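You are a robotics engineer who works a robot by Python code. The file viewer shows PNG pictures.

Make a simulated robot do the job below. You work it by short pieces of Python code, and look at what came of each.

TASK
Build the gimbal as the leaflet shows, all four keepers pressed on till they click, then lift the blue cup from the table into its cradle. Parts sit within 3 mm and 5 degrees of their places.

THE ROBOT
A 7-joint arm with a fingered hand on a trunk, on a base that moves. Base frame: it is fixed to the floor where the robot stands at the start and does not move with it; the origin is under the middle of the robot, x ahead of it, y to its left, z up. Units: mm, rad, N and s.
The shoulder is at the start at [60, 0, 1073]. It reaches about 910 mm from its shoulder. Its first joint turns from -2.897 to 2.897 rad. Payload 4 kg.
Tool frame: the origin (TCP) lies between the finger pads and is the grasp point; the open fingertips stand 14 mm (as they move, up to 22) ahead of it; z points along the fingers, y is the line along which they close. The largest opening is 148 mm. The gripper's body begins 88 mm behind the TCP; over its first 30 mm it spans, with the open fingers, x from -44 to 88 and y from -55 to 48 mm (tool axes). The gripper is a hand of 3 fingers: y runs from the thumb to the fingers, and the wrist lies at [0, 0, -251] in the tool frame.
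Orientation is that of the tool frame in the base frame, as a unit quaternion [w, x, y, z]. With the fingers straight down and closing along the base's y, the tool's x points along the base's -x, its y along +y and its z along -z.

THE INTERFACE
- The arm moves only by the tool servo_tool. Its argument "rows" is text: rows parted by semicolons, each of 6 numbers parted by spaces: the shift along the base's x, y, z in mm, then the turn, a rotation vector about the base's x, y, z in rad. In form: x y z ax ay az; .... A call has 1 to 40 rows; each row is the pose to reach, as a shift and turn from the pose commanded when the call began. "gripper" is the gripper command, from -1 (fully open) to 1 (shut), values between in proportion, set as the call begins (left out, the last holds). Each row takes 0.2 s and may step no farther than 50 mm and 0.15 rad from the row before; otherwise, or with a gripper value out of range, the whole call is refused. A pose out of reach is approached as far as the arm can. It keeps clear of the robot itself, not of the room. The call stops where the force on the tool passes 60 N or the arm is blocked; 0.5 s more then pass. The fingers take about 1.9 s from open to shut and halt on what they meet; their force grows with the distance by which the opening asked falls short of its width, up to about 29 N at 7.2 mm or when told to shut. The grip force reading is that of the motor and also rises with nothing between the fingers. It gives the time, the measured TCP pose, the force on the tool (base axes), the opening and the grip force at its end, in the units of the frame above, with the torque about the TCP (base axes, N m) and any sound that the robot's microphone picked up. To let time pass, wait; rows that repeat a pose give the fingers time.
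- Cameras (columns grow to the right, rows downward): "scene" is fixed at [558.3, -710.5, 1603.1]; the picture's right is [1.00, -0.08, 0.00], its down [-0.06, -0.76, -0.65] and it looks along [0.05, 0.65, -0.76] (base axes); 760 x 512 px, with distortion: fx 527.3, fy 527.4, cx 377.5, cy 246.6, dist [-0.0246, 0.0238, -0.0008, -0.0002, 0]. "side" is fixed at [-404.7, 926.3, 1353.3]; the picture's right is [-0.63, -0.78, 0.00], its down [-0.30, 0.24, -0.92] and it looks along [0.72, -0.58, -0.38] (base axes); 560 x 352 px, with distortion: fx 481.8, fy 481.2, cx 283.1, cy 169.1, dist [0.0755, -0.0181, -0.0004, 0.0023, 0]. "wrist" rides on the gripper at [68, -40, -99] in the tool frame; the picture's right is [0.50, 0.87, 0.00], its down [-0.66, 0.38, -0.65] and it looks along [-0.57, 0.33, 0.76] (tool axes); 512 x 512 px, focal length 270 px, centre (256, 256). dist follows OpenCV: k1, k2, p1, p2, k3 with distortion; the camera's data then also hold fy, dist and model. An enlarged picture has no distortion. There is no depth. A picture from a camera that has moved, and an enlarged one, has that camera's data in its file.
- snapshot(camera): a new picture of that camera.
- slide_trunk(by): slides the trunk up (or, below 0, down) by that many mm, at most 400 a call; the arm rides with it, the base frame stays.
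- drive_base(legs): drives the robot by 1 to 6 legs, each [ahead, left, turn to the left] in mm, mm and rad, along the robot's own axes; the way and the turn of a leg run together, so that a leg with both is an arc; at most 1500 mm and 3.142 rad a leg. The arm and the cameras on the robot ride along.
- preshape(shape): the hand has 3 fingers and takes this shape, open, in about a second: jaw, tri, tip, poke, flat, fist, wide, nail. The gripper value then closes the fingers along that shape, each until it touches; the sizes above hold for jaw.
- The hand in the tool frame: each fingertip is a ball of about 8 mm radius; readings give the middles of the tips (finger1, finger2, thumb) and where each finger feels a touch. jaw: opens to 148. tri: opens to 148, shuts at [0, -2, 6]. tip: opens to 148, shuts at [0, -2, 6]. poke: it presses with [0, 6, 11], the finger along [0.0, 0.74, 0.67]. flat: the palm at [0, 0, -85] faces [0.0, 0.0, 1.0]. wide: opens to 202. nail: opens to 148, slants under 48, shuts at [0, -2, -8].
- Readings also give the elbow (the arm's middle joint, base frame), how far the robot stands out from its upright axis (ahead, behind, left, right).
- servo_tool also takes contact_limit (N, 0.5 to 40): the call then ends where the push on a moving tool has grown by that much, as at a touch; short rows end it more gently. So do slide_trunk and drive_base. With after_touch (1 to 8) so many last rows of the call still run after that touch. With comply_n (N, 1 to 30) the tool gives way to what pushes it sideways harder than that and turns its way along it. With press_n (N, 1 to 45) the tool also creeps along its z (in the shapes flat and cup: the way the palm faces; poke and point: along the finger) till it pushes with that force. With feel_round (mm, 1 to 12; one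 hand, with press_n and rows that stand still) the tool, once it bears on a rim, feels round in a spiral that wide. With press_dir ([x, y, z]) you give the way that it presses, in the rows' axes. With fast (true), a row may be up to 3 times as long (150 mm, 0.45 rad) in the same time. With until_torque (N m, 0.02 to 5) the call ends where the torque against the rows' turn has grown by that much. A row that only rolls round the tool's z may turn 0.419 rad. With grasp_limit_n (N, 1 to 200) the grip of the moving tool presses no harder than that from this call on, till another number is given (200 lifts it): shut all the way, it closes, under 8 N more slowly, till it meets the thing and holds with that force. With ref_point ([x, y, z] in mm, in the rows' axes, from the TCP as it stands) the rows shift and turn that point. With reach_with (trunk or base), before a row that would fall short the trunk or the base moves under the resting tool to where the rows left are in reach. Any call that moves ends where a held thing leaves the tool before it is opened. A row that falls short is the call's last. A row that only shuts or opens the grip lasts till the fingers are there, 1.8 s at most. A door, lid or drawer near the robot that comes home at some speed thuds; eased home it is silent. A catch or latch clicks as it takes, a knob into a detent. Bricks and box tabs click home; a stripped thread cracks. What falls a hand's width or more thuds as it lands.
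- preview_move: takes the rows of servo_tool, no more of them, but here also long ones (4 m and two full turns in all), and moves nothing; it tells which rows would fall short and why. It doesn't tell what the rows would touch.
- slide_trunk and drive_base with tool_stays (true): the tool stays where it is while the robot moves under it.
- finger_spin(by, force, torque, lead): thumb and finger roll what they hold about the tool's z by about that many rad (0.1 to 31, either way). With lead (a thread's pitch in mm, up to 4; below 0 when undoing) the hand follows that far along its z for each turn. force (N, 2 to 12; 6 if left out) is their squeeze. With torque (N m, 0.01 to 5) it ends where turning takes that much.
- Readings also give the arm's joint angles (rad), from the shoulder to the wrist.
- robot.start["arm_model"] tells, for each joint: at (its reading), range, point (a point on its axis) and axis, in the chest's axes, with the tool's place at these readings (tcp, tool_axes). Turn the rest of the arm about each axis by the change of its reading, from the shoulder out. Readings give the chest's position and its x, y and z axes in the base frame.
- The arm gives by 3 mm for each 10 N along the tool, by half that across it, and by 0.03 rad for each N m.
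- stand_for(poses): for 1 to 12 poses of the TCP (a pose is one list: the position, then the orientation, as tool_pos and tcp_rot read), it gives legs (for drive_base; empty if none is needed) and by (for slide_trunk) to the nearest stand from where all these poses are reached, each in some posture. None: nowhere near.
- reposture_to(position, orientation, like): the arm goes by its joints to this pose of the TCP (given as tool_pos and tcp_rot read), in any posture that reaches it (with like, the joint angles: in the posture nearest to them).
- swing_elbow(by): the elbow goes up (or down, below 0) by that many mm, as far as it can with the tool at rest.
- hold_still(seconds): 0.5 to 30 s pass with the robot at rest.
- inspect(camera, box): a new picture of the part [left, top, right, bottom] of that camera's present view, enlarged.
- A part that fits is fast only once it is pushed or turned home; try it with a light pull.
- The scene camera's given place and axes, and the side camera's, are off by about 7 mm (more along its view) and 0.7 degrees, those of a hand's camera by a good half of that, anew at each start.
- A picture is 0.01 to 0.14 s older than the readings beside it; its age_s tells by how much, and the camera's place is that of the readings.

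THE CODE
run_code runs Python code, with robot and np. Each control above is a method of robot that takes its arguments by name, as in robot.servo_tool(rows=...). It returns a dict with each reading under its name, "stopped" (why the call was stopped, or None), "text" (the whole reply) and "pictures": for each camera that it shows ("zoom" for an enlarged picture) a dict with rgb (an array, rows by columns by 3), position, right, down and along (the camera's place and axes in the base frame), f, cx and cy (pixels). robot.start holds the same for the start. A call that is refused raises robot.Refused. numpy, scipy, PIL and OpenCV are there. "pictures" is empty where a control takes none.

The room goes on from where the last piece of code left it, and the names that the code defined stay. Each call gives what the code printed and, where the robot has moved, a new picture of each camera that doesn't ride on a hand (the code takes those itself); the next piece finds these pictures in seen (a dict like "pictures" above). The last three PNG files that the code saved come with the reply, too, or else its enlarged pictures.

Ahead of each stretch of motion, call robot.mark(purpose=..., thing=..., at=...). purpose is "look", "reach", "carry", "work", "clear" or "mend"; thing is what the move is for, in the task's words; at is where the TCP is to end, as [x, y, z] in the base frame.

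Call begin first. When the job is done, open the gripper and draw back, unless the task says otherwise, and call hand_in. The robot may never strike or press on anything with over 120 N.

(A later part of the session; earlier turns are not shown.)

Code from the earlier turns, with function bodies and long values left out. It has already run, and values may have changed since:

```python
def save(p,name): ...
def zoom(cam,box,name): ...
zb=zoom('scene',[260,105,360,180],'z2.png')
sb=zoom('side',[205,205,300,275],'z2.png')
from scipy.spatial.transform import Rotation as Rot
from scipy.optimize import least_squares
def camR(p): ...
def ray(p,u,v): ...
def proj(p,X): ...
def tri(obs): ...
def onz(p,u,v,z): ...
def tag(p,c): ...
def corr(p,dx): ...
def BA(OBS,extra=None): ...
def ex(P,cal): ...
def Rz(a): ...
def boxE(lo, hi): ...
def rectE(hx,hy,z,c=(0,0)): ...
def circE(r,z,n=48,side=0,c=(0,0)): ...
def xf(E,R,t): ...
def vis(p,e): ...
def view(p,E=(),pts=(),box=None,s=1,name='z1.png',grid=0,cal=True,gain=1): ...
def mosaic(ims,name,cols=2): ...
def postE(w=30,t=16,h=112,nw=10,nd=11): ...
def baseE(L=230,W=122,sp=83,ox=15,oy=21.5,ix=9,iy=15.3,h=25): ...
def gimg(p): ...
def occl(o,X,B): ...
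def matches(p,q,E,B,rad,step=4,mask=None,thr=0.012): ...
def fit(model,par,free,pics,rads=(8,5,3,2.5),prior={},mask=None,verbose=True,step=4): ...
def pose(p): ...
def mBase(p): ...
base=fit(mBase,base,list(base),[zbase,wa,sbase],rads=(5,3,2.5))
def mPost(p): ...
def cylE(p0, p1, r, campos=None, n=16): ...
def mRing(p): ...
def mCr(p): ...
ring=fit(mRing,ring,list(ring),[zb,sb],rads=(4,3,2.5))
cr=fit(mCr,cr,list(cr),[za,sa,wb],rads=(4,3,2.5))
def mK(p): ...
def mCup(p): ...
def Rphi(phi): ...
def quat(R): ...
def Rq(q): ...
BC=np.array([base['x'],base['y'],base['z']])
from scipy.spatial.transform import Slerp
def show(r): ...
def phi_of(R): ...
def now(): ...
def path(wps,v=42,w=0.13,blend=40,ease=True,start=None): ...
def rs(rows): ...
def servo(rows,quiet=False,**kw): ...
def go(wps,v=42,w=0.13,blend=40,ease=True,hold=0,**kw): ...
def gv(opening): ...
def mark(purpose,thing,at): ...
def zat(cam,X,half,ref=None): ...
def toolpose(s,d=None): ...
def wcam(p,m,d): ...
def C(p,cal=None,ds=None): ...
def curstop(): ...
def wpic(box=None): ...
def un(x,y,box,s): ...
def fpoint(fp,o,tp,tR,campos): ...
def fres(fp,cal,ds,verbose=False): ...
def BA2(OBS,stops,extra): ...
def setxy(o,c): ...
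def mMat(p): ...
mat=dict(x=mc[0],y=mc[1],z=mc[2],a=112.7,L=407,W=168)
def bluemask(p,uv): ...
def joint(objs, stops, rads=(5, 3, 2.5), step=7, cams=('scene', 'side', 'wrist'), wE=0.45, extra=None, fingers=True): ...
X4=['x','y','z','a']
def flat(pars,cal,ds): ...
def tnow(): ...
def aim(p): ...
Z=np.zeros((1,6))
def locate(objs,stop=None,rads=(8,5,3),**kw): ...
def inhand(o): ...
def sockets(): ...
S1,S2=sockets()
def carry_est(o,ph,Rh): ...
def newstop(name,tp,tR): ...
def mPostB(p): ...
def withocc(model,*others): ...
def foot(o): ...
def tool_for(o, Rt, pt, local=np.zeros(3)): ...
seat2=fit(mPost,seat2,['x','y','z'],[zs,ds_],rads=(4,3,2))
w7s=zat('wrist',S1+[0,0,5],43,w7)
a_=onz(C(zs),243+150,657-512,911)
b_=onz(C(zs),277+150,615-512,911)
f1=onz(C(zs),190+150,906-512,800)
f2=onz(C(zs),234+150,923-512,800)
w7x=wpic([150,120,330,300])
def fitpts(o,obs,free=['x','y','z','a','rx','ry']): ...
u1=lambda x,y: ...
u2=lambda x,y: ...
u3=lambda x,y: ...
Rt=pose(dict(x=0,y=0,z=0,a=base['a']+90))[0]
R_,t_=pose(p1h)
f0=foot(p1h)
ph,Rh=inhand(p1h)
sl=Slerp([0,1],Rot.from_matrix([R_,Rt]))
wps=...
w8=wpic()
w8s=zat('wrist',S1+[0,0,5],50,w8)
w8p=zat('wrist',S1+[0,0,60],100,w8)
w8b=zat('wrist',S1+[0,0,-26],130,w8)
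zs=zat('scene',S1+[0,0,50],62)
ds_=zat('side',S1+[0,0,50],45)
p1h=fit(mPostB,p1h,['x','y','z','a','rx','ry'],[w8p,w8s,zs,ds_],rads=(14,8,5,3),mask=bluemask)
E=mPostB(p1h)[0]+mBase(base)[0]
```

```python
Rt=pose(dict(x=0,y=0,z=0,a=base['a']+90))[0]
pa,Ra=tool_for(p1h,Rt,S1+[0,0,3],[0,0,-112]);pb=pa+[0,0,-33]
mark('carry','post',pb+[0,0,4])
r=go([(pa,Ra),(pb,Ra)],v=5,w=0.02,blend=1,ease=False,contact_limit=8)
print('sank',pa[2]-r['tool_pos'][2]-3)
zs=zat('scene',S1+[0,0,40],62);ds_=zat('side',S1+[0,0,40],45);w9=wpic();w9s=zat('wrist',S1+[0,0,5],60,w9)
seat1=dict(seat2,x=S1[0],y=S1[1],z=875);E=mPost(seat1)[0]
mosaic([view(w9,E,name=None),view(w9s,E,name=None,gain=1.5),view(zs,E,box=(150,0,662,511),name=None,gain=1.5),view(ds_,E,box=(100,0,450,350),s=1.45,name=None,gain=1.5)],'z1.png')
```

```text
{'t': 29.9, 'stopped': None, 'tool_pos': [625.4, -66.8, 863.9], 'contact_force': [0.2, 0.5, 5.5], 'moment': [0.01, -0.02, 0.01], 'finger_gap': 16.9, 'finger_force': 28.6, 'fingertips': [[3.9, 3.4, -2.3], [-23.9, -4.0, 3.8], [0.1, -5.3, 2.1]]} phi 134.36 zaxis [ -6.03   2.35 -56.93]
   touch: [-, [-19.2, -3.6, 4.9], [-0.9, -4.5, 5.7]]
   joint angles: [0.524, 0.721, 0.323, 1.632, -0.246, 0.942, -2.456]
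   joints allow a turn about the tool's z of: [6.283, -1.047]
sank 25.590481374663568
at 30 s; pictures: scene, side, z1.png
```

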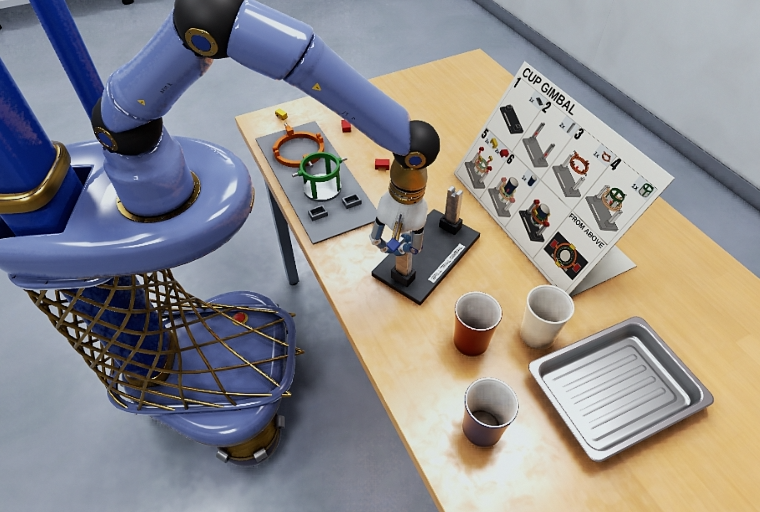

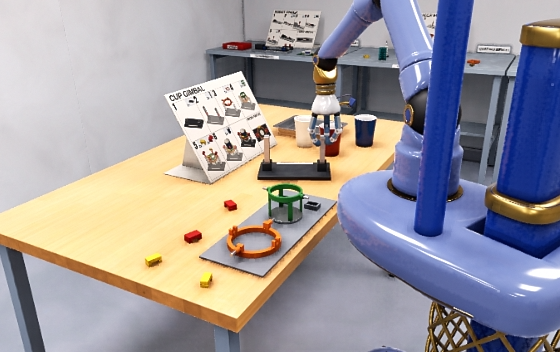

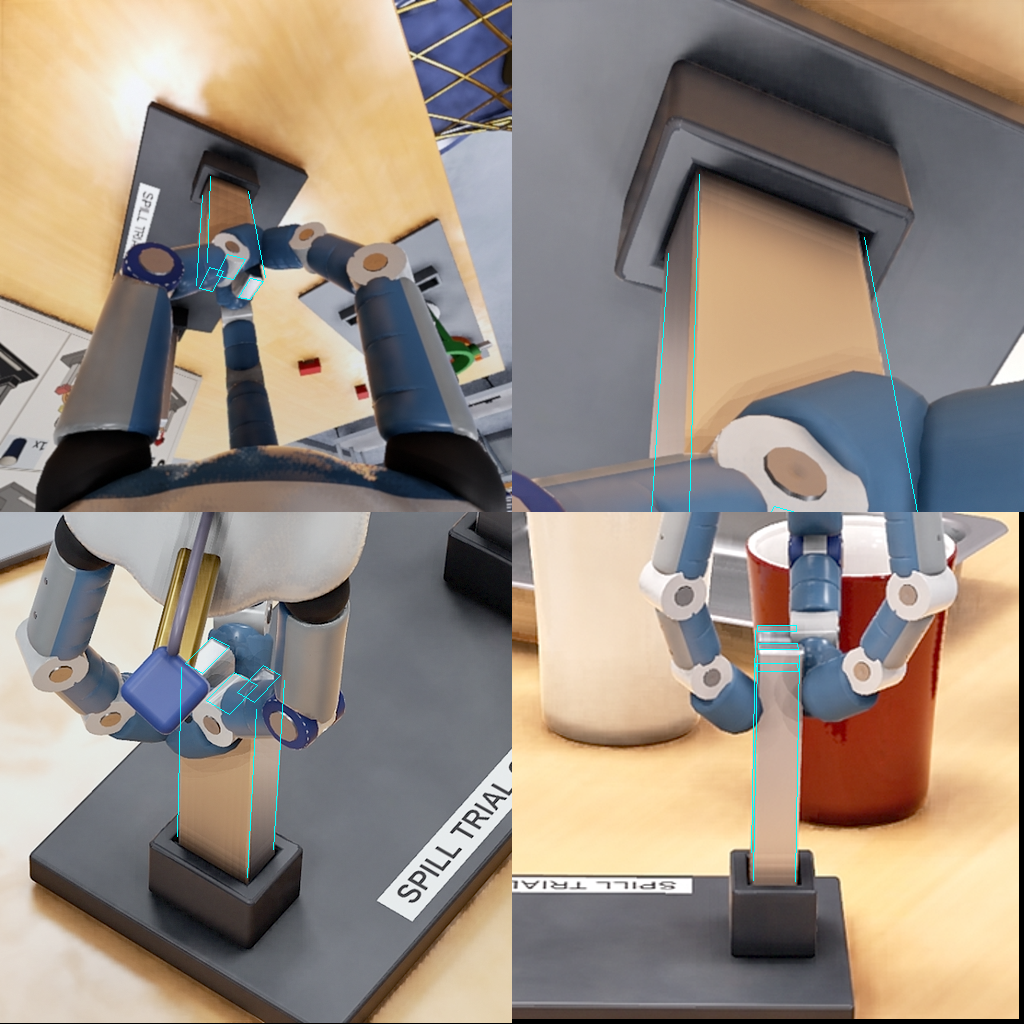

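```python
p0=now()[0]
mark('clear','post',p0+[0,0,50])
r=servo([[0,0,2.5,0,0,0]]*3,gripper=-1)
phiR=ring['a']-90
gr=np.array([ring['x'],ring['y'],755.5+10+6])
mark('reach','orange ring',gr)
p0,Rn=now()
r=go([(p0+[0,0,62],None),([530,190,915],75),(gr+[8,-18,85],phiR+3),(gr+[0,0,22],phiR)],v=45,w=0.14,blend=40)
w10=wpic();E=mRing(ring)[0]+mCr(cr)[0]+mMat(mat)[0]
zs=zat('scene',BC+[0,0,70],90);ds_=zat('side',BC+[0,0,70],60)
view(w10,E,s=2,name='z1.png')
seat1=fit(mPost,seat1,['x','y','z'],[zs,ds_],rads=(4,3,2));seat2=fit(mPost,seat2,['x','y','z'],[zs,ds_],rads=(4,3,2));b2=fit(mBase,base,X4,[zs,ds_],rads=(3,2))
E=mPost(seat1)[0]+mPost(seat2)[0]+mBase(base)[0]
mosaic([view(zs,E,name=None),view(ds_,E,name=None,s=1.4)],'z2.png')
```

```text
{'t': 31.0, 'stopped': None, 'tool_pos': [623.5, -66.8, 864.8], 'contact_force': [0.7, 0.1, 0.1], 'moment': [-0.01, 0.02, -0.01], 'finger_gap': 146.5, 'finger_force': 0.1, 'fingertips': [[69.6, 40.7, 5.8], [-71.7, 41.4, 6.3], [-0.4, -83.5, 5.1]]} phi 134.11 zaxis [ -5.88   2.3  -56.95]
   mean force: [0.16, 0.18, 0.18]
   joint angles: [0.524, 0.717, 0.323, 1.637, -0.246, 0.941, -2.454]
   joints allow a turn about the tool's z of: [6.283, -1.047]
{'t': 35.4, 'stopped': None, 'tool_pos': [419.4, 360.4, 790.5], 'contact_force': [-0.3, -0.1, 0.0], 'moment': [0.0, 0.01, -0.04], 'finger_gap': 147.5, 'finger_force': 0.1, 'fingertips': [[71.3, 41.1, 5.3], [-70.7, 41.4, 5.8], [-0.3, -82.0, 5.8]]} phi 23.26 zaxis [ -0.13   0.22 -57.3 ]
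   joint angles: [-0.803, 0.62, 0.066, 2.126, -0.091, 0.398, 0.534]
   joints allow a turn about the tool's z of: [3.491, -4.538]
{'x': 641.07, 'y': -66.86, 'z': 875.15} n [132, 89] med 0.27
{'x': 757.14, 'y': 64.56, 'z': 875.31} n [102, 81] med 0.26
{'x': 698.95, 'y': 0.19, 'z': 762.23, 'a': 48.6} n [563, 397] med 0.38
at 35 s; pictures: scene, side, z1.png, z2.png
```

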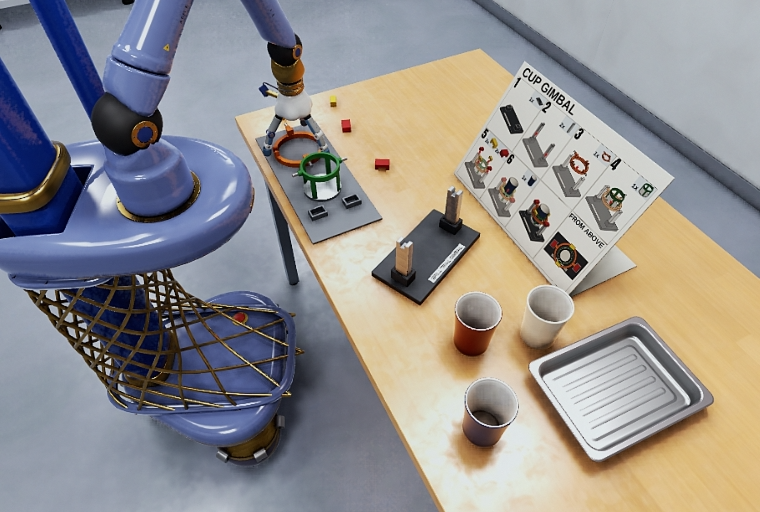

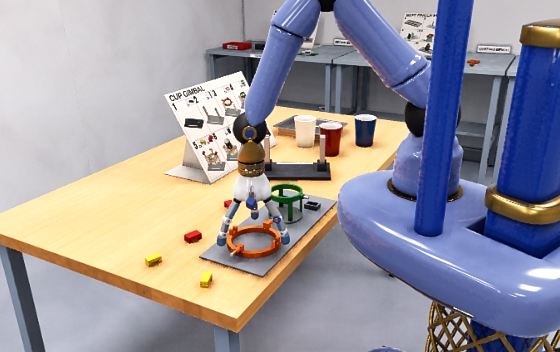

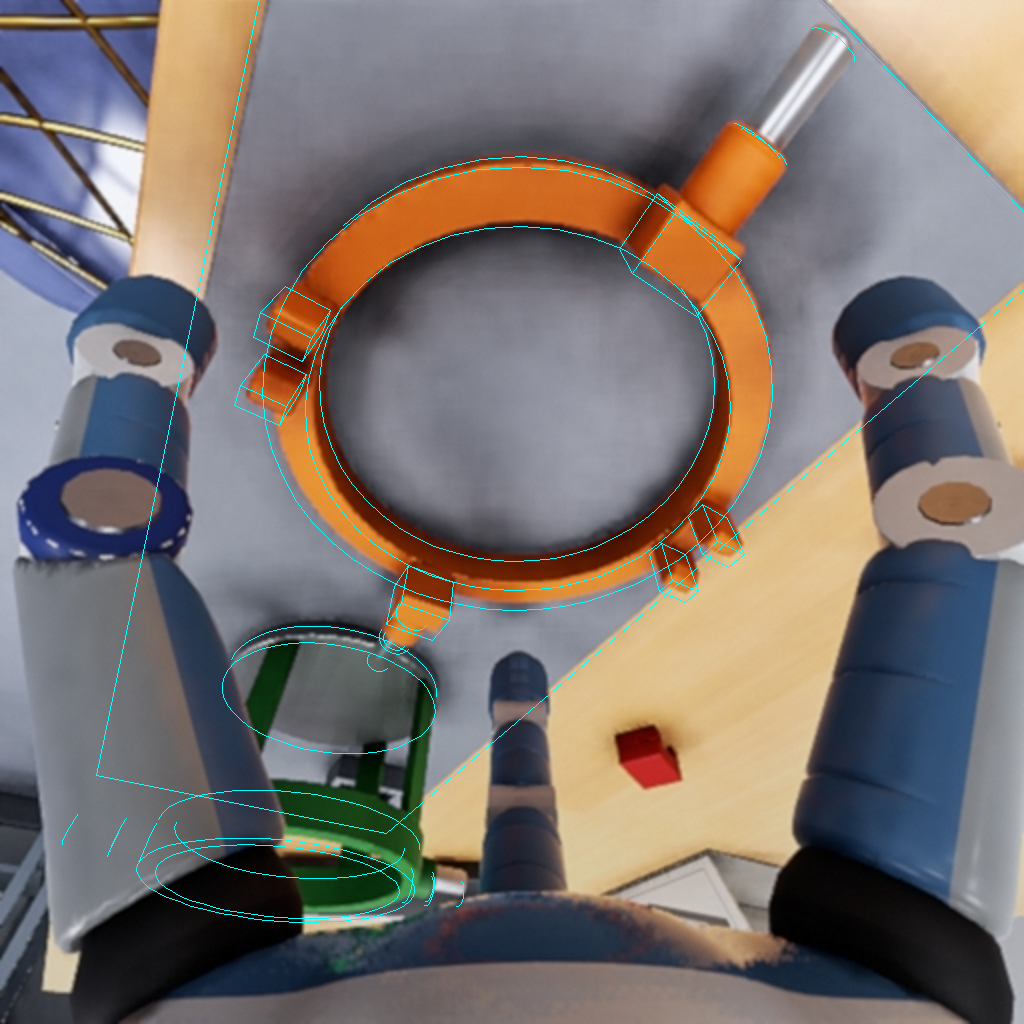

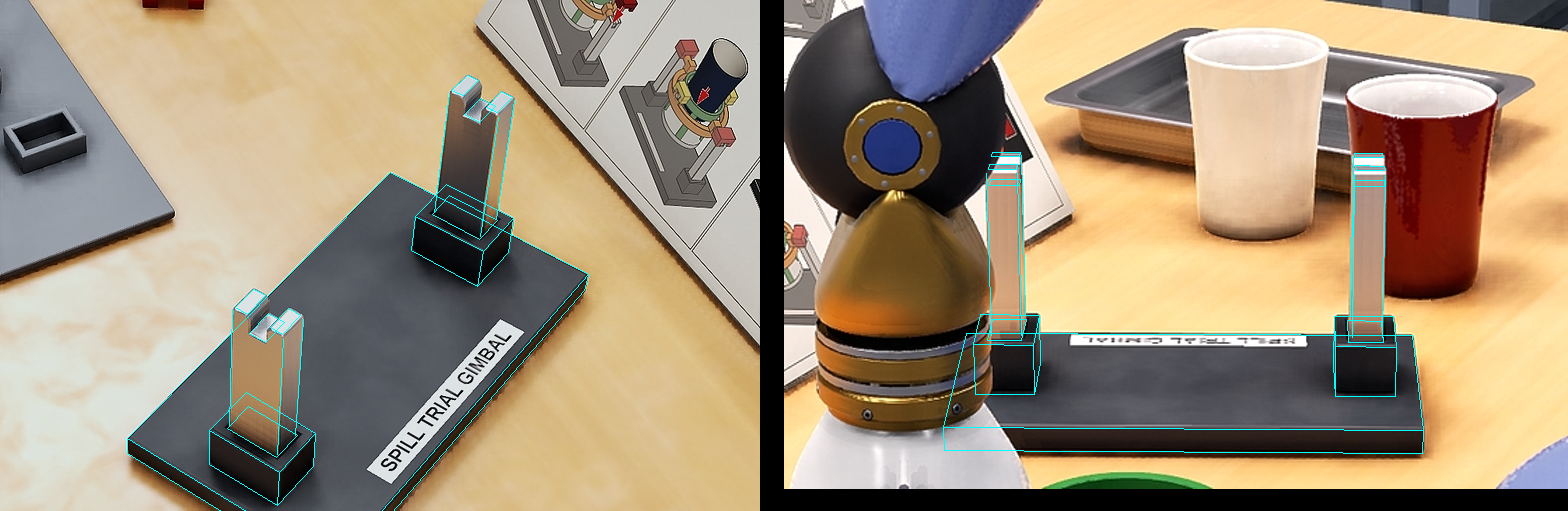

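```python
Rr,tr=pose(ring)
w10a=wpic([110,50,410,350]);w10f=zat('wrist',tr+Rr@[0,59,0],45,w10);w10g=zat('wrist',tr+Rr@[0,-59,0],45,w10);w10p=zat('wrist',tr+Rr@[76,0,0],80,w10)
locate([(mRing,ring,[],[w10a,w10f,w10g,w10p]),(mMat,mat,[],[w10])],rads=(10,6,3))
locate([(mRing,ring,['ro','ri','dz','pe','sh','sr','bx','by','bz','fi','fo','fr','ft','fz'],[w10a,w10f,w10g,w10p,zb,sb])],rads=(4,3))
print(inhand(ring),tnow()[0])
E=mRing(ring)[0]
mosaic([view(p,E,name=None,s=1.3) for p in(w10a,w10f,w10g,w10p)],'z1.png')
mosaic([view(p,name=None,s=1.3) for p in(w10f,w10g)],'z2.png')
```

```text
mRing {} wr:428/0.23 wr:186/0.10 wr:168/0.10 wr:180/0.10
mMat {} wr:107/1.35
t35.4 [ 0.06 -0.74  1.65] [-0.15 -0.16 -0.02]
mRing {'ro': 63.64, 'ri': 53.77, 'dz': 8.57, 'pe': 93.76, 'sh': 79.07, 'sr': 5.57, 'bx': 5.87, 'by': 7.62, 'bz': 6.62, 'fi': 5.98, 'fo': 11.39, 'fr': 58.84, 'ft': 9.64, 'fz': 6.66} wr:483/0.25 wr:228/0.10 wr:180/0.12 wr:165/0.07 sc:420/0.17 si:356/0.17
t35.4 [ 0.05 -0.94  1.67] [-0.06 -0.12 -0.03]
(array([ 3.59, -2.62, 13.82]), array([[ 1.  ,  0.01,  0.  ],
       [ 0.01, -1.  ,  0.  ],
       [ 0.  , -0.  , -1.  ]])) [419.45 359.46 792.17]
at 35 s; pictures: z1.png, z2.png
```

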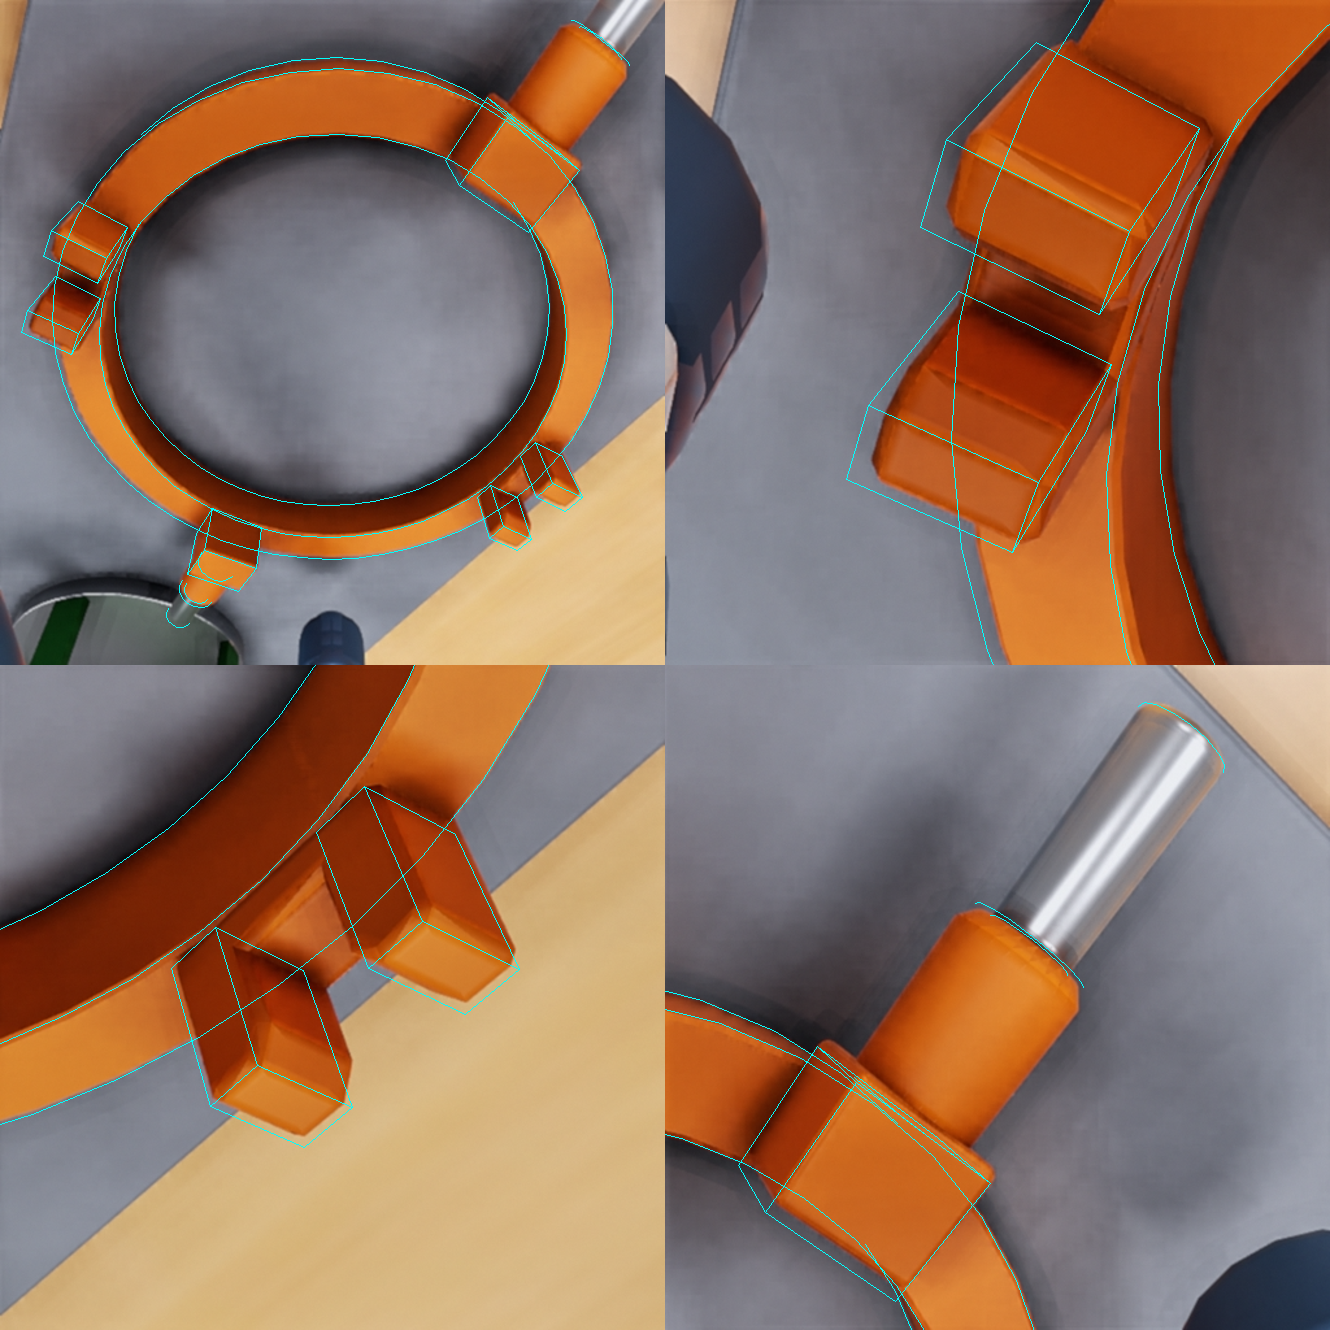

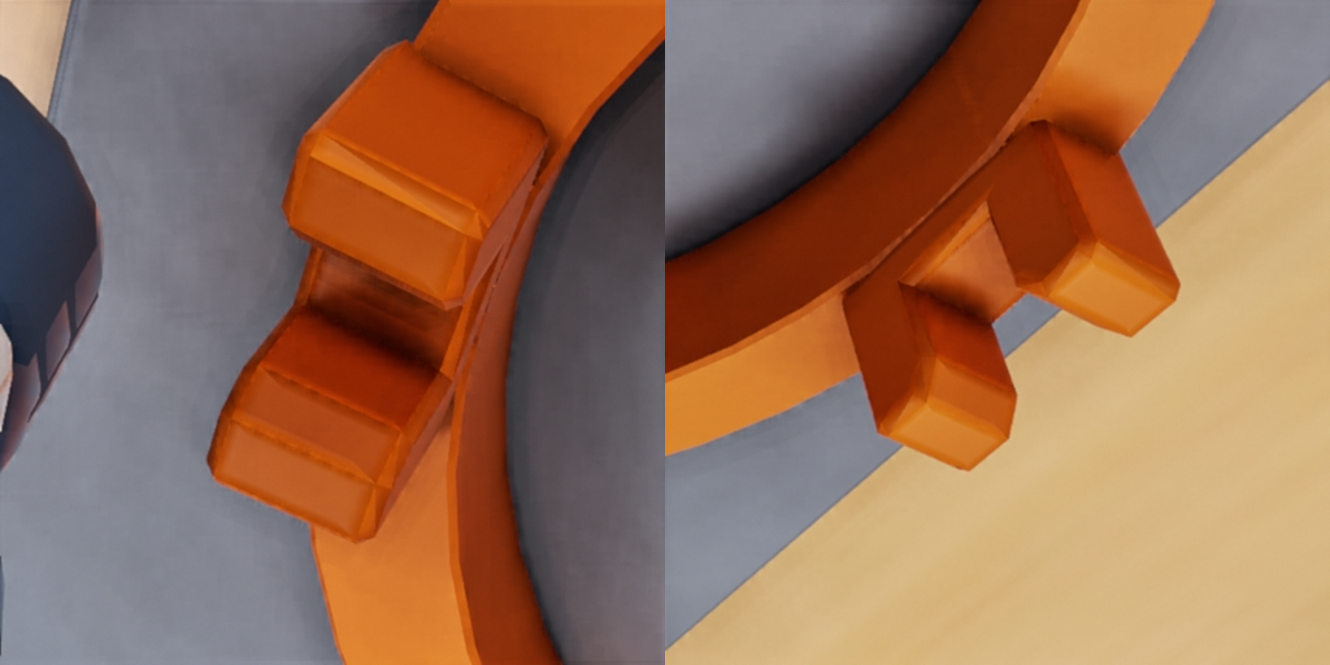

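```python
gr=np.array([ring['x'],ring['y']-0.3,772.0])
mark('reach','orange ring',gr)
r=go([(aim(gr),phiR)],v=14)
r=servo(Z,gripper=1,grasp_limit_n=12)
w11=wpic();w11a=wpic([90,40,420,370])
locate([(mMat,mat,[],[w11]),(mCr,cr,[],[w11])],rads=(8,5,3))
ringh=fit(mRing,ring,X4+['rx','ry'],[w11a,w11],rads=(10,6,3),mask=bluemask);print(inhand(ringh))
zs=zat('scene',gr+[0,0,20],62);ds_=zat('side',gr+[0,0,20],50)
E=mRing(ringh)[0]
mosaic([view(w11,E,name=None,s=1.3),view(zs,name=None),view(ds_,name=None,s=1.35)],'z1.png')
```

```text
{'t': 36.6, 'stopped': None, 'tool_pos': [414.1, 363.7, 771.4], 'contact_force': [0.3, 0.2, 0.4], 'moment': [-0.02, 0.06, 0.0], 'finger_gap': 147.5, 'finger_force': 0.2, 'fingertips': [[71.3, 41.1, 5.3], [-70.7, 41.4, 5.8], [-0.3, -82.0, 5.8]]} phi 22.18 zaxis [  0.48   0.09 -57.3 ]
   touch: [-, -, [0.1, -82.2, 12.5]]
   joint angles: [-0.843, 0.67, 0.042, 2.128, -0.091, 0.34, 0.572]
   joints allow a turn about the tool's z of: [3.491, -4.538]
{'t': 37.3, 'stopped': None, 'tool_pos': [413.8, 363.8, 771.6], 'contact_force': [0.8, 0.2, 1.1], 'moment': [0.02, 0.04, 0.03], 'finger_gap': 134.8, 'finger_force': 0.1, 'fingertips': [[63.7, 36.1, 6.6], [-64.2, 37.0, 5.3], [-0.2, -74.9, 5.7]]} phi 22.18 zaxis [  0.48   0.09 -57.3 ]
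   mean force: [-0.23, -0.04, 0.75]
   touch: [[67.5, 35.1, 14.1], -, [0.9, -78.2, 12.7]]
   joint angles: [-0.843, 0.67, 0.042, 2.128, -0.091, 0.342, 0.571]
   joints allow a turn about the tool's z of: [3.491, -4.538]
mMat {} wr:99/0.38
mCr {} wr:150/0.95
t37.3 [ 0.   -1.96  1.6 ] [-0.15 -0.04  0.06]
Traceback (most recent call last):
  File "code37", line 8, in <module>
    ringh=fit(mRing,ring,X4+['rx','ry'],[w11a,w11],rads=(10,6,3),mask=bluemask);print(inhand(ringh))
  File "code11", line 56, in fit
    s=least_squares(res,[par[k] for k in free],loss='cauchy',f_scale=max(0.8,rad/4),x_scale='jac')
                         ~~~^^^
KeyError: 'rx'
at 37 s; pictures: scene, side, 133_zoom.png
```

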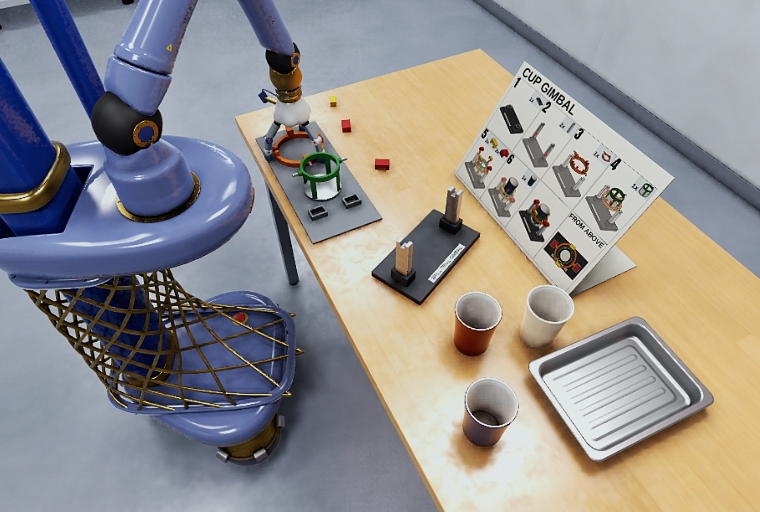

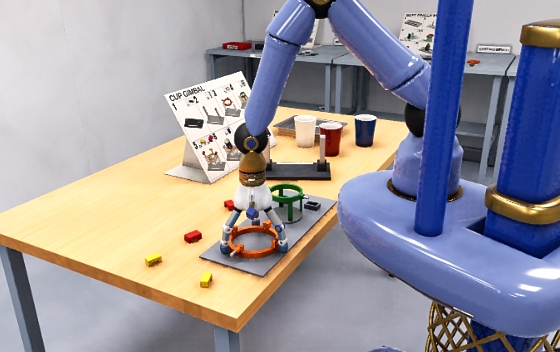

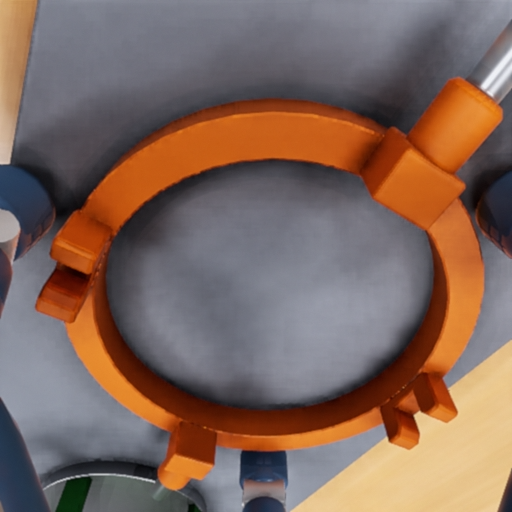

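```python
r=servo([[0,0,1.2,0,0,0]]*5,gripper=1,grasp_limit_n=12)
ring.update(rx=0,ry=0)
w11=wpic();w11a=wpic([90,40,420,370])
locate([(mMat,mat,[],[w11])],rads=(8,5,3))
ringh=fit(mRing,ring,X4+['rx','ry'],[w11a,w11],rads=(10,6,3),mask=bluemask);print(inhand(ringh))
zs=zat('scene',gr+[0,0,20],62);ds_=zat('side',gr+[0,0,20],50)
E=mRing(ringh)[0]
mosaic([view(w11,E,name=None,s=1.0),view(zs,name=None),view(ds_,name=None,s=1.35)],'z1.png')
```

```text
{'t': 38.6, 'stopped': None, 'tool_pos': [412.8, 362.8, 773.4], 'contact_force': [0.6, -0.3, -0.1], 'moment': [-0.02, 0.03, 0.0], 'finger_gap': 122.3, 'finger_force': 12.3, 'fingertips': [[59.3, 33.6, 6.2], [-60.4, 33.7, 6.2], [0.1, -69.3, 5.9]]} phi 22.18 zaxis [  0.32   0.06 -57.3 ]
   mean force: [-0.08, 0.26, 0.33]
   touch: [[54.3, 31.1, 5.9], [-56.4, 32.1, 5.5], [-0.7, -64.1, 2.9]]
   joint angles: [-0.84, 0.667, 0.045, 2.128, -0.089, 0.346, 0.569]
   joints allow a turn about the tool's z of: [3.491, -4.538]
mMat {} wr:106/0.39
t38.6 [ 0.98 -0.83  0.92] [-0.08 -0.09  0.03]
{'x': 414.49, 'y': 360.83, 'z': 778.02, 'a': 112.32, 'rx': -0.28, 'ry': 0.21} n [999, 636] med 0.47
(array([-1.34,  0.25, -3.69]), array([[ 1., -0.,  0.],
       [-0., -1.,  0.],
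       [ 0., -0., -1.]]))
at 39 s; pictures: scene, side, z1.png
```

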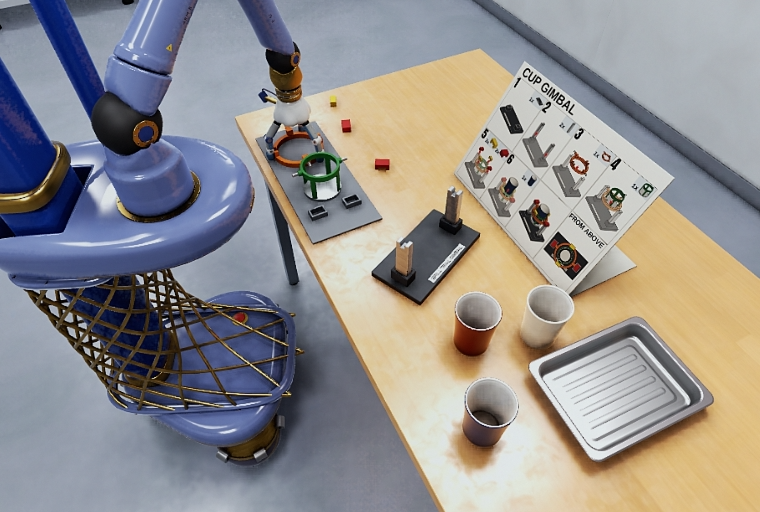

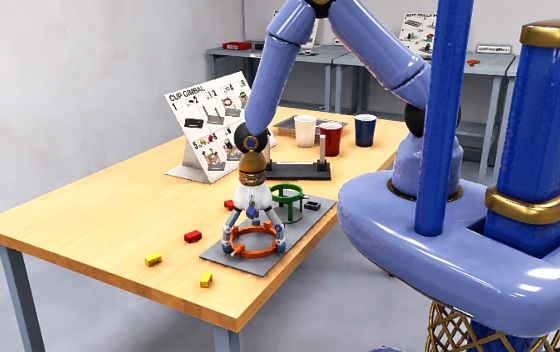

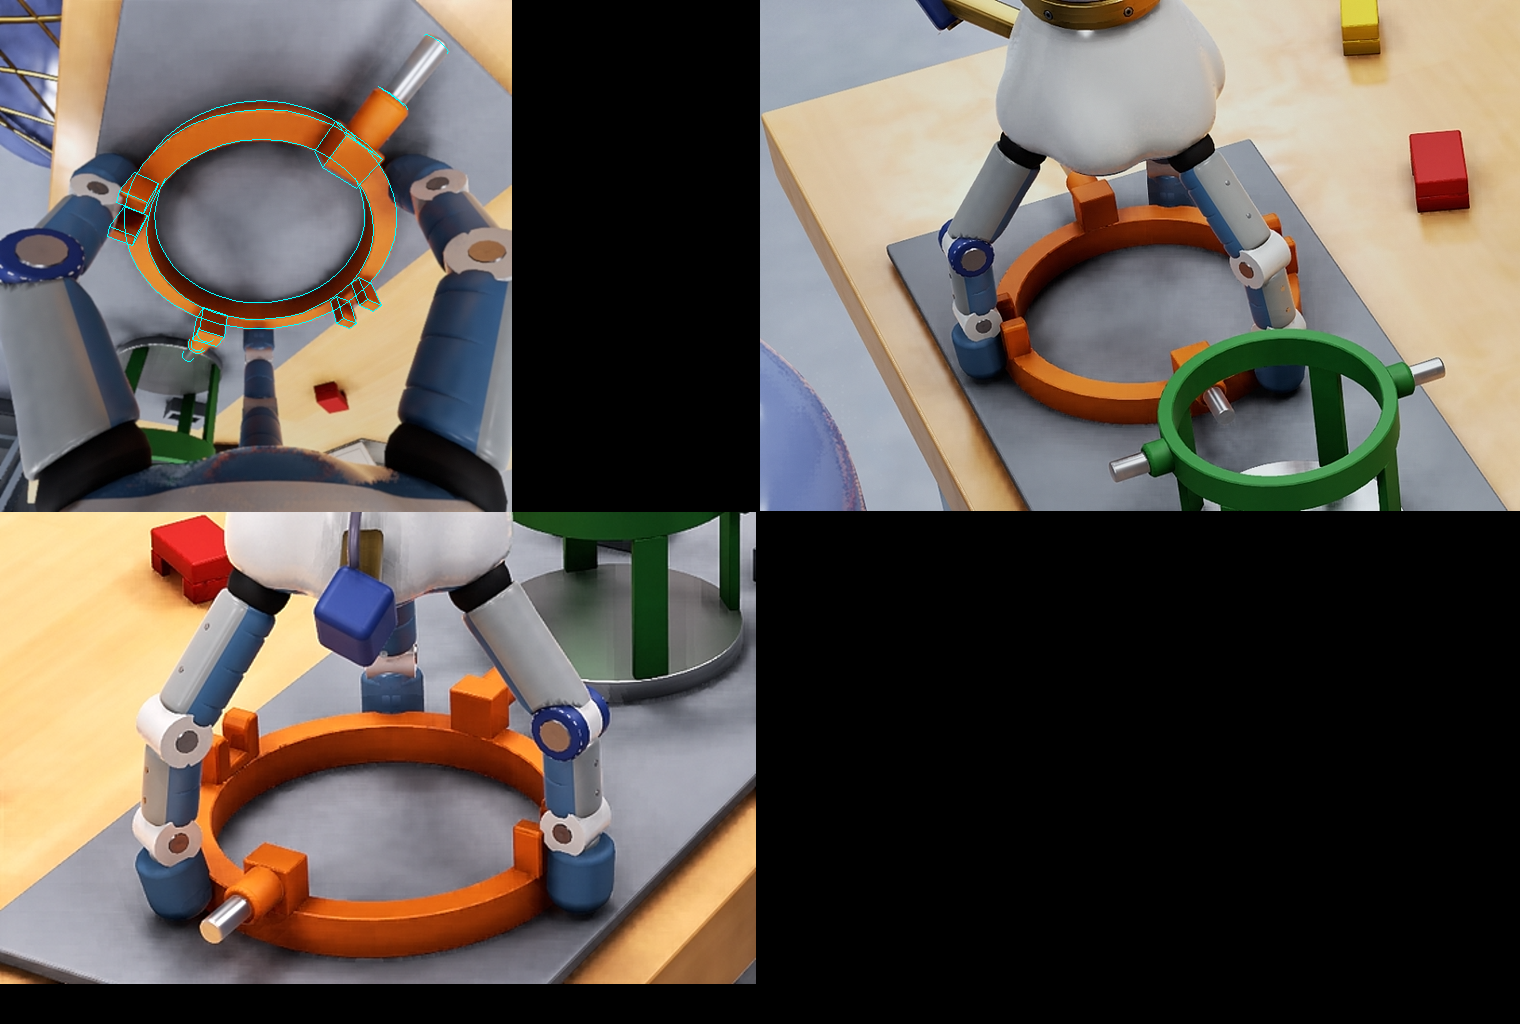

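```python
ph,Rh=inhand(ringh)
AX=np.array([base['x'],base['y'],868.3])
Rt=pose(dict(x=0,y=0,z=0,a=base['a']))[0]
pa,Ra=tool_for(ringh,Rt,AX+[0,0,17])
mark('carry','orange ring',pa-[0,0,17])
p0=now()[0]
r=go([(p0+[0,0,125],None),(pa+[-40,50,38],phi_of(Ra)+6),(pa+[0,0,22],Ra),(pa,Ra)],v=38,w=0.12,blend=45)
ringh=carry_est(ringh,ph,Rh)
w12=wpic();w12a=wpic([90,40,420,370]);w12p=zat('wrist',S2+[0,0,90],75,w12);w12q=zat('wrist',S1+[0,0,90],45,w12)
zs=zat('scene',AX+[0,0,0],75);ds_=zat('side',AX+[0,0,-10],50)
E=mRing(ringh)[0]+mPost(seat1)[0]+mPost(seat2)[0]+mBase(base)[0]
mosaic([view(p,E,name=None,s=1.3) for p in(w12,w12a,w12p,w12q)],'z1.png')
mosaic([view(zs,E,name=None),view(ds_,E,name=None,s=1.4)],'z2.png')
```

```text
{'t': 42.6, 'stopped': None, 'tool_pos': [697.7, -1.2, 879.8], 'contact_force': [0.4, 0.2, -0.9], 'moment': [-0.03, 0.04, -0.05], 'finger_gap': 122.3, 'finger_force': 12.2, 'fingertips': [[59.3, 33.6, 6.2], [-60.4, 33.7, 6.2], [0.2, -68.8, 6.7]]} phi -41.48 zaxis [  0.06   0.15 -57.3 ]
   touch: [[54.6, 30.8, 5.7], [-56.1, 31.9, 6.0], [0.0, -63.0, 2.8]]
   joint angles: [-0.04, 0.759, -0.257, 1.473, 0.222, 0.939, 0.44]
   joints allow a turn about the tool's z of: [2.967, -4.189]
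at 43 s; pictures: scene, side, z1.png, z2.png
```

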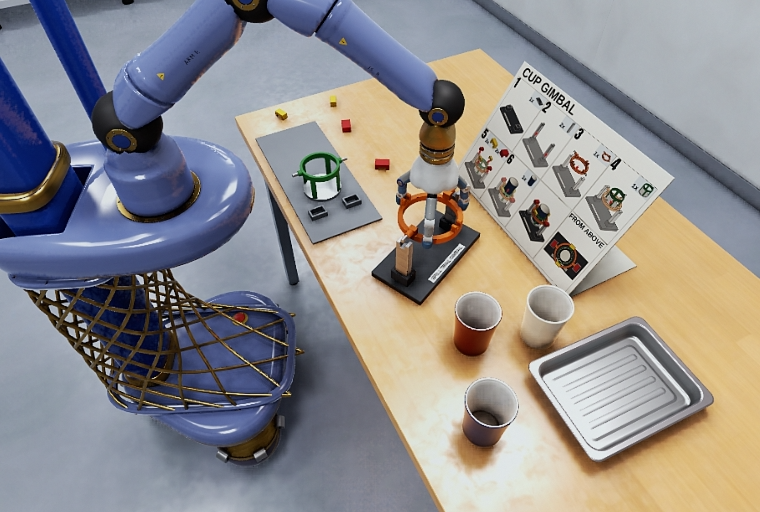

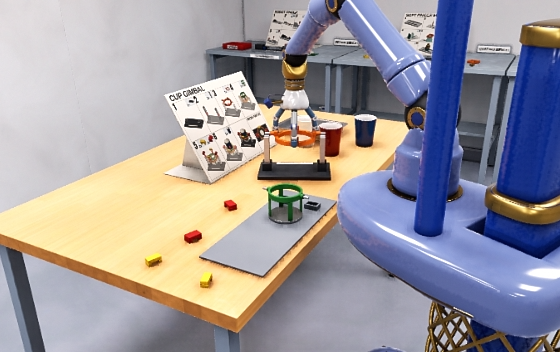

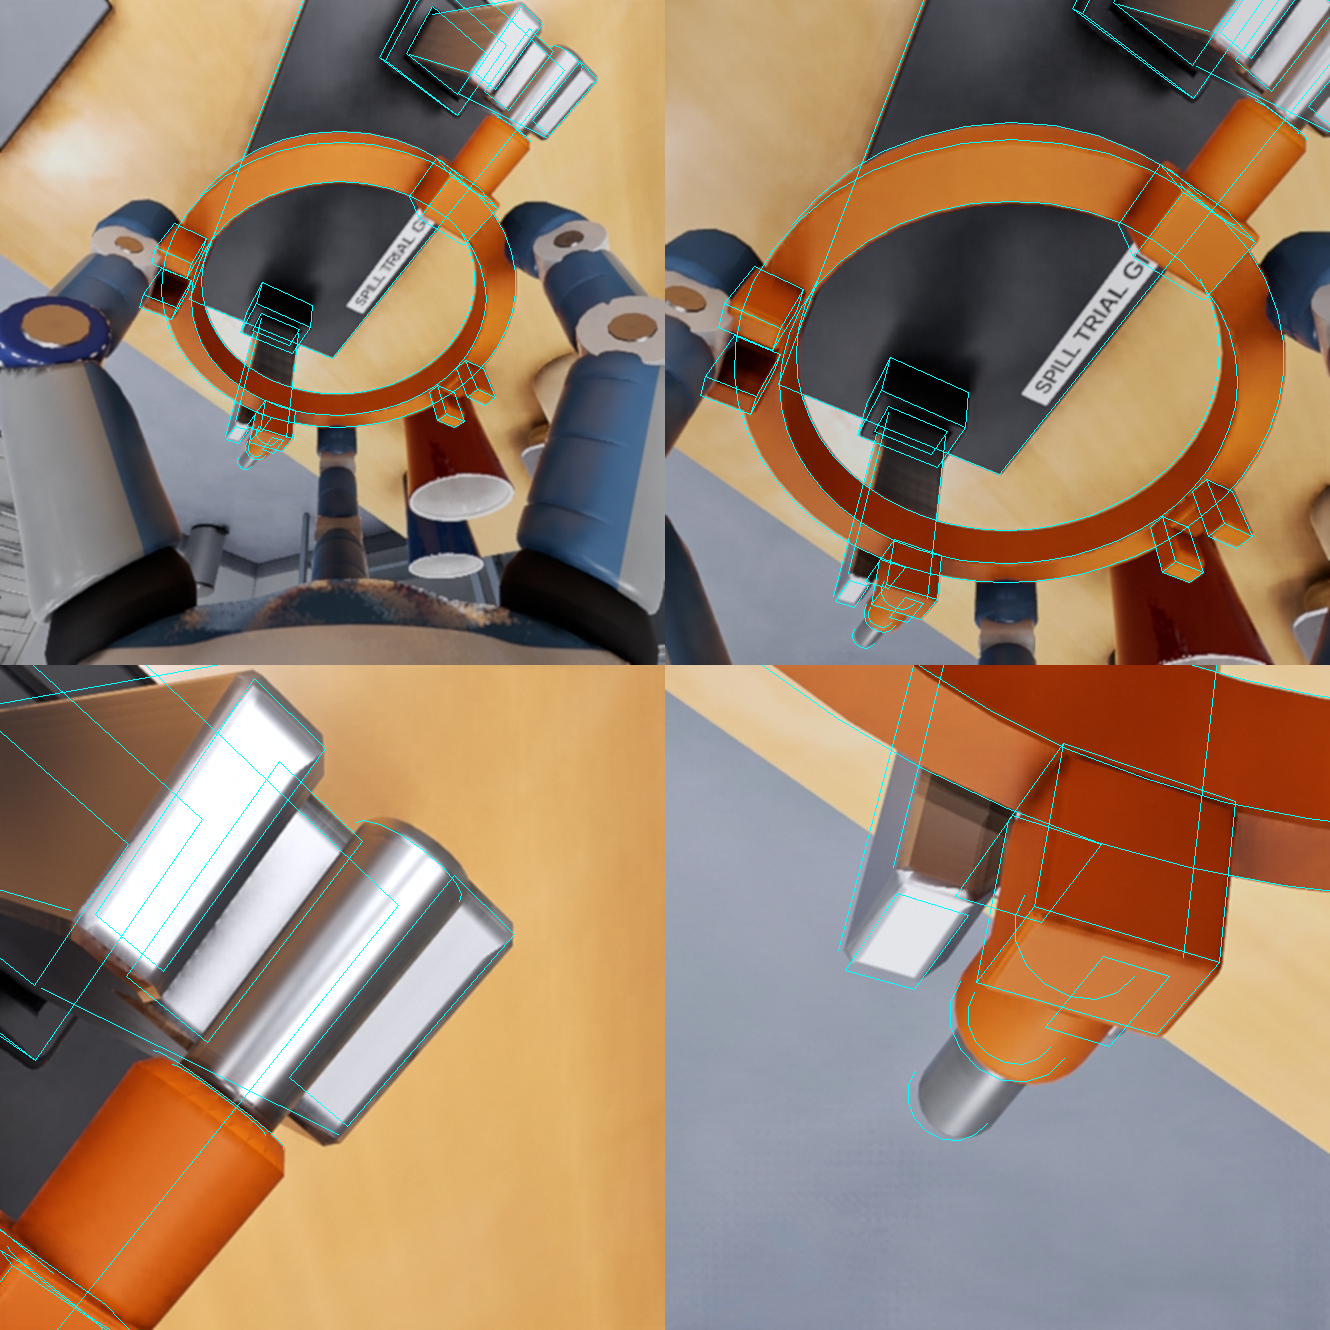

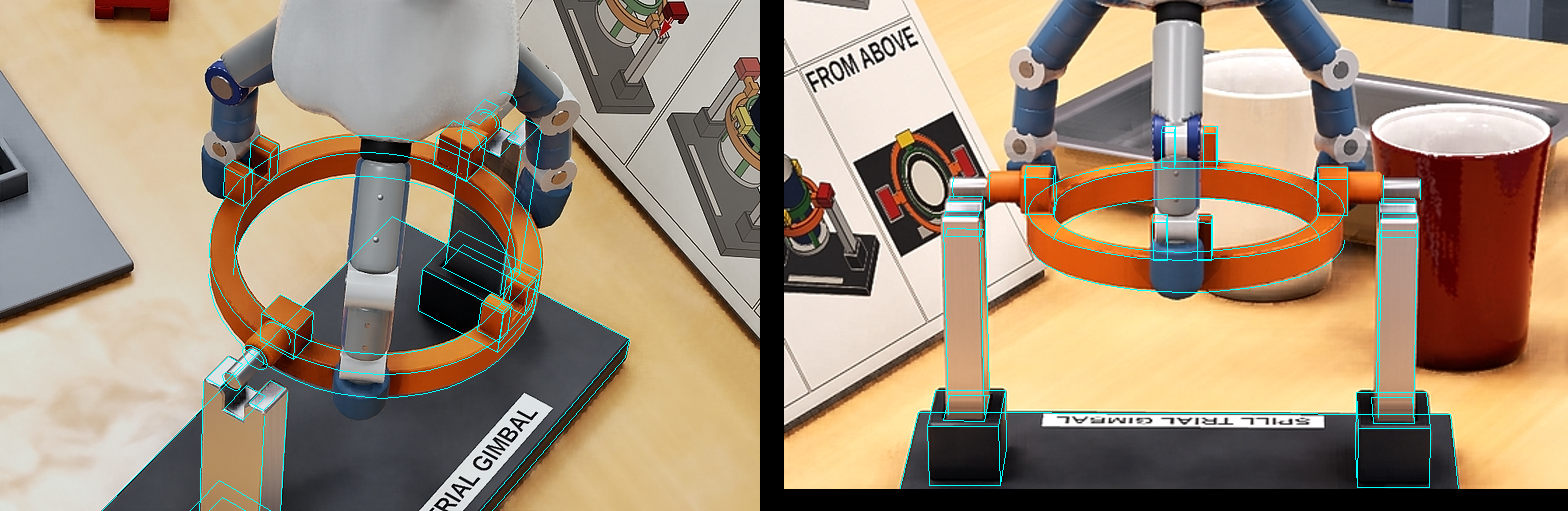

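```python
X6=X4+['rx','ry']
seat1.update(w=27.8,t=14.9,nw=8.8,nd=11);seat2.update(w=27.8,t=14.9,nw=8.8,nd=11)
locate([(mBase,base,[],[w12,w12a]),(mRing,ringh,X6,[w12a,w12p,w12q,zs,ds_]),(mPost,seat1,['x','y','z'],[w12q,zs,ds_]),(mPost,seat2,['x','y','z'],[w12p,zs,ds_])],rads=(6,4,2.5))
ub=np.array([np.cos(np.radians(base['a'])),np.sin(np.radians(base['a'])),0]);vb=np.array([-ub[1],ub[0],0]);UB=np.array([ub,vb,[0,0,1]])
def xyz(o): return np.array([o['x'],o['y'],o['z']])
for o in(seat1,seat2,ringh): print(UB@(xyz(o)-AX))
E=mRing(ringh)[0]+mPost(seat1)[0]+mPost(seat2)[0]
mosaic([view(p,E,name=None,s=1.3) for p in(w12p,w12q)],'z1.png')
```

```text
mBase {} wr:165/0.47 wr:180/0.38
mRing {'x': 697.45, 'y': -1.75, 'z': 884.19, 'a': 48.56, 'rx': 0.1, 'ry': -0.14} wr:528/0.17 wr:67/0.13 wr:161/0.12 sc:415/0.22 si:229/0.24
mPost {'x': 641.23, 'y': -66.7, 'z': 874.89} wr:45/0.08 sc:70/0.18 si:64/0.46
mPost {'x': 757.39, 'y': 65.23, 'z': 874.77} wr:176/0.15 sc:39/0.35 si:70/0.43
t42.6 [0.24 0.76 0.51] [ 0.07  0.11 -0.15]
[-88.29  -0.53   6.59]
[87.49 -0.46  6.47]
[-2.39  0.24 15.89]
at 43 s; pictures: z1.png
```

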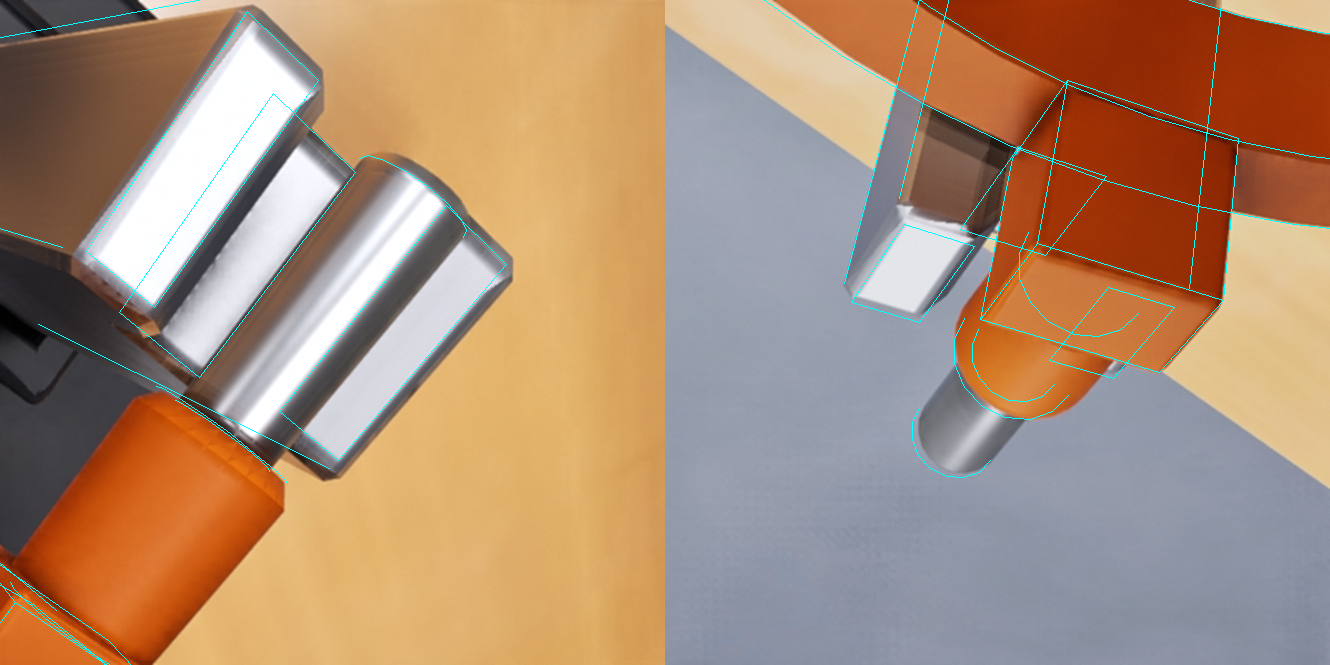

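```python
mid=(xyz(seat1)+xyz(seat2))/2;AX=np.array([mid[0],mid[1],868.0])
Rt=pose(dict(x=0,y=0,z=0,a=base['a']))[0]
ph,Rh=inhand(ringh)
pa,Ra=tool_for(ringh,Rt,AX+[0,0,13]);pb=pa+[0,0,-17]
mark('carry','orange ring',pa-[0,0,13])
r=go([(pa,Ra),(pb,Ra)],v=3.5,w=0.02,blend=1,ease=False,contact_limit=3)
ringh=carry_est(ringh,ph,Rh)
w13=wpic();w13a=wpic([90,40,420,370]);w13p=zat('wrist',S2+[0,0,85],85,w13);w13q=zat('wrist',S1+[0,0,85],45,w13)
zs=zat('scene',AX+[0,0,0],75);ds_=zat('side',AX+[0,0,-10],50)
locate([(mBase,base,[],[w13,w13a]),(mRing,ringh,X6,[w13a,w13p,w13q,zs,ds_]),(mPost,seat1,[],[w13q]),(mPost,seat2,[],[w13p])],rads=(8,5,3))
print(UB@(xyz(ringh)-AX))
mosaic([view(w13p,name=None),view(w13q,name=None),view(zs,name=None),view(ds_,name=None,s=1.35)],'z1.png')
```

```text
{'t': 44.5, 'stopped': "stopped in row 6: the force on the tool changed by as much as was asked; the commanded pose now lies on the row's line, as far along as the tool got", 'tool_pos': [700.9, 4.6, 864.0], 'contact_force': [0.3, -1.1, -1.0], 'moment': [0.0, -0.03, -0.01], 'finger_gap': 122.0, 'finger_force': 11.7, 'fingertips': [[58.5, 35.5, 6.8], [-60.9, 35.0, 6.4], [-0.1, -67.6, 6.5]]} phi -41.48 zaxis [  0.06   0.15 -57.3 ]
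   touch: [[53.5, 32.0, 6.4], [-55.2, 32.1, 5.7], [0.0, -63.0, 3.1]]
   joint angles: [-0.042, 0.789, -0.25, 1.47, 0.227, 0.909, 0.445]
   joints allow a turn about the tool's z of: [2.967, -4.189]
   stopped in row 6: the force on the tool changed by as much as was asked; the commanded pose now lies on the row's line, as far along as the tool got
mBase {} wr:165/0.46 wr:207/0.31
mRing {'x': 700.45, 'y': 1.91, 'z': 868.11, 'a': 48.58, 'rx': 0.24, 'ry': -0.05} wr:534/0.18 wr:88/0.20 wr:100/0.09 sc:400/0.22 si:228/0.29
mPost {} wr:97/0.10
mPost {} wr:107/0.15
t44.5 [-0.15 -1.07 -0.05] [-0.02  0.09 -0.02]
[2.74 0.9  0.11]
at 44 s; pictures: scene, side, z1.png
```

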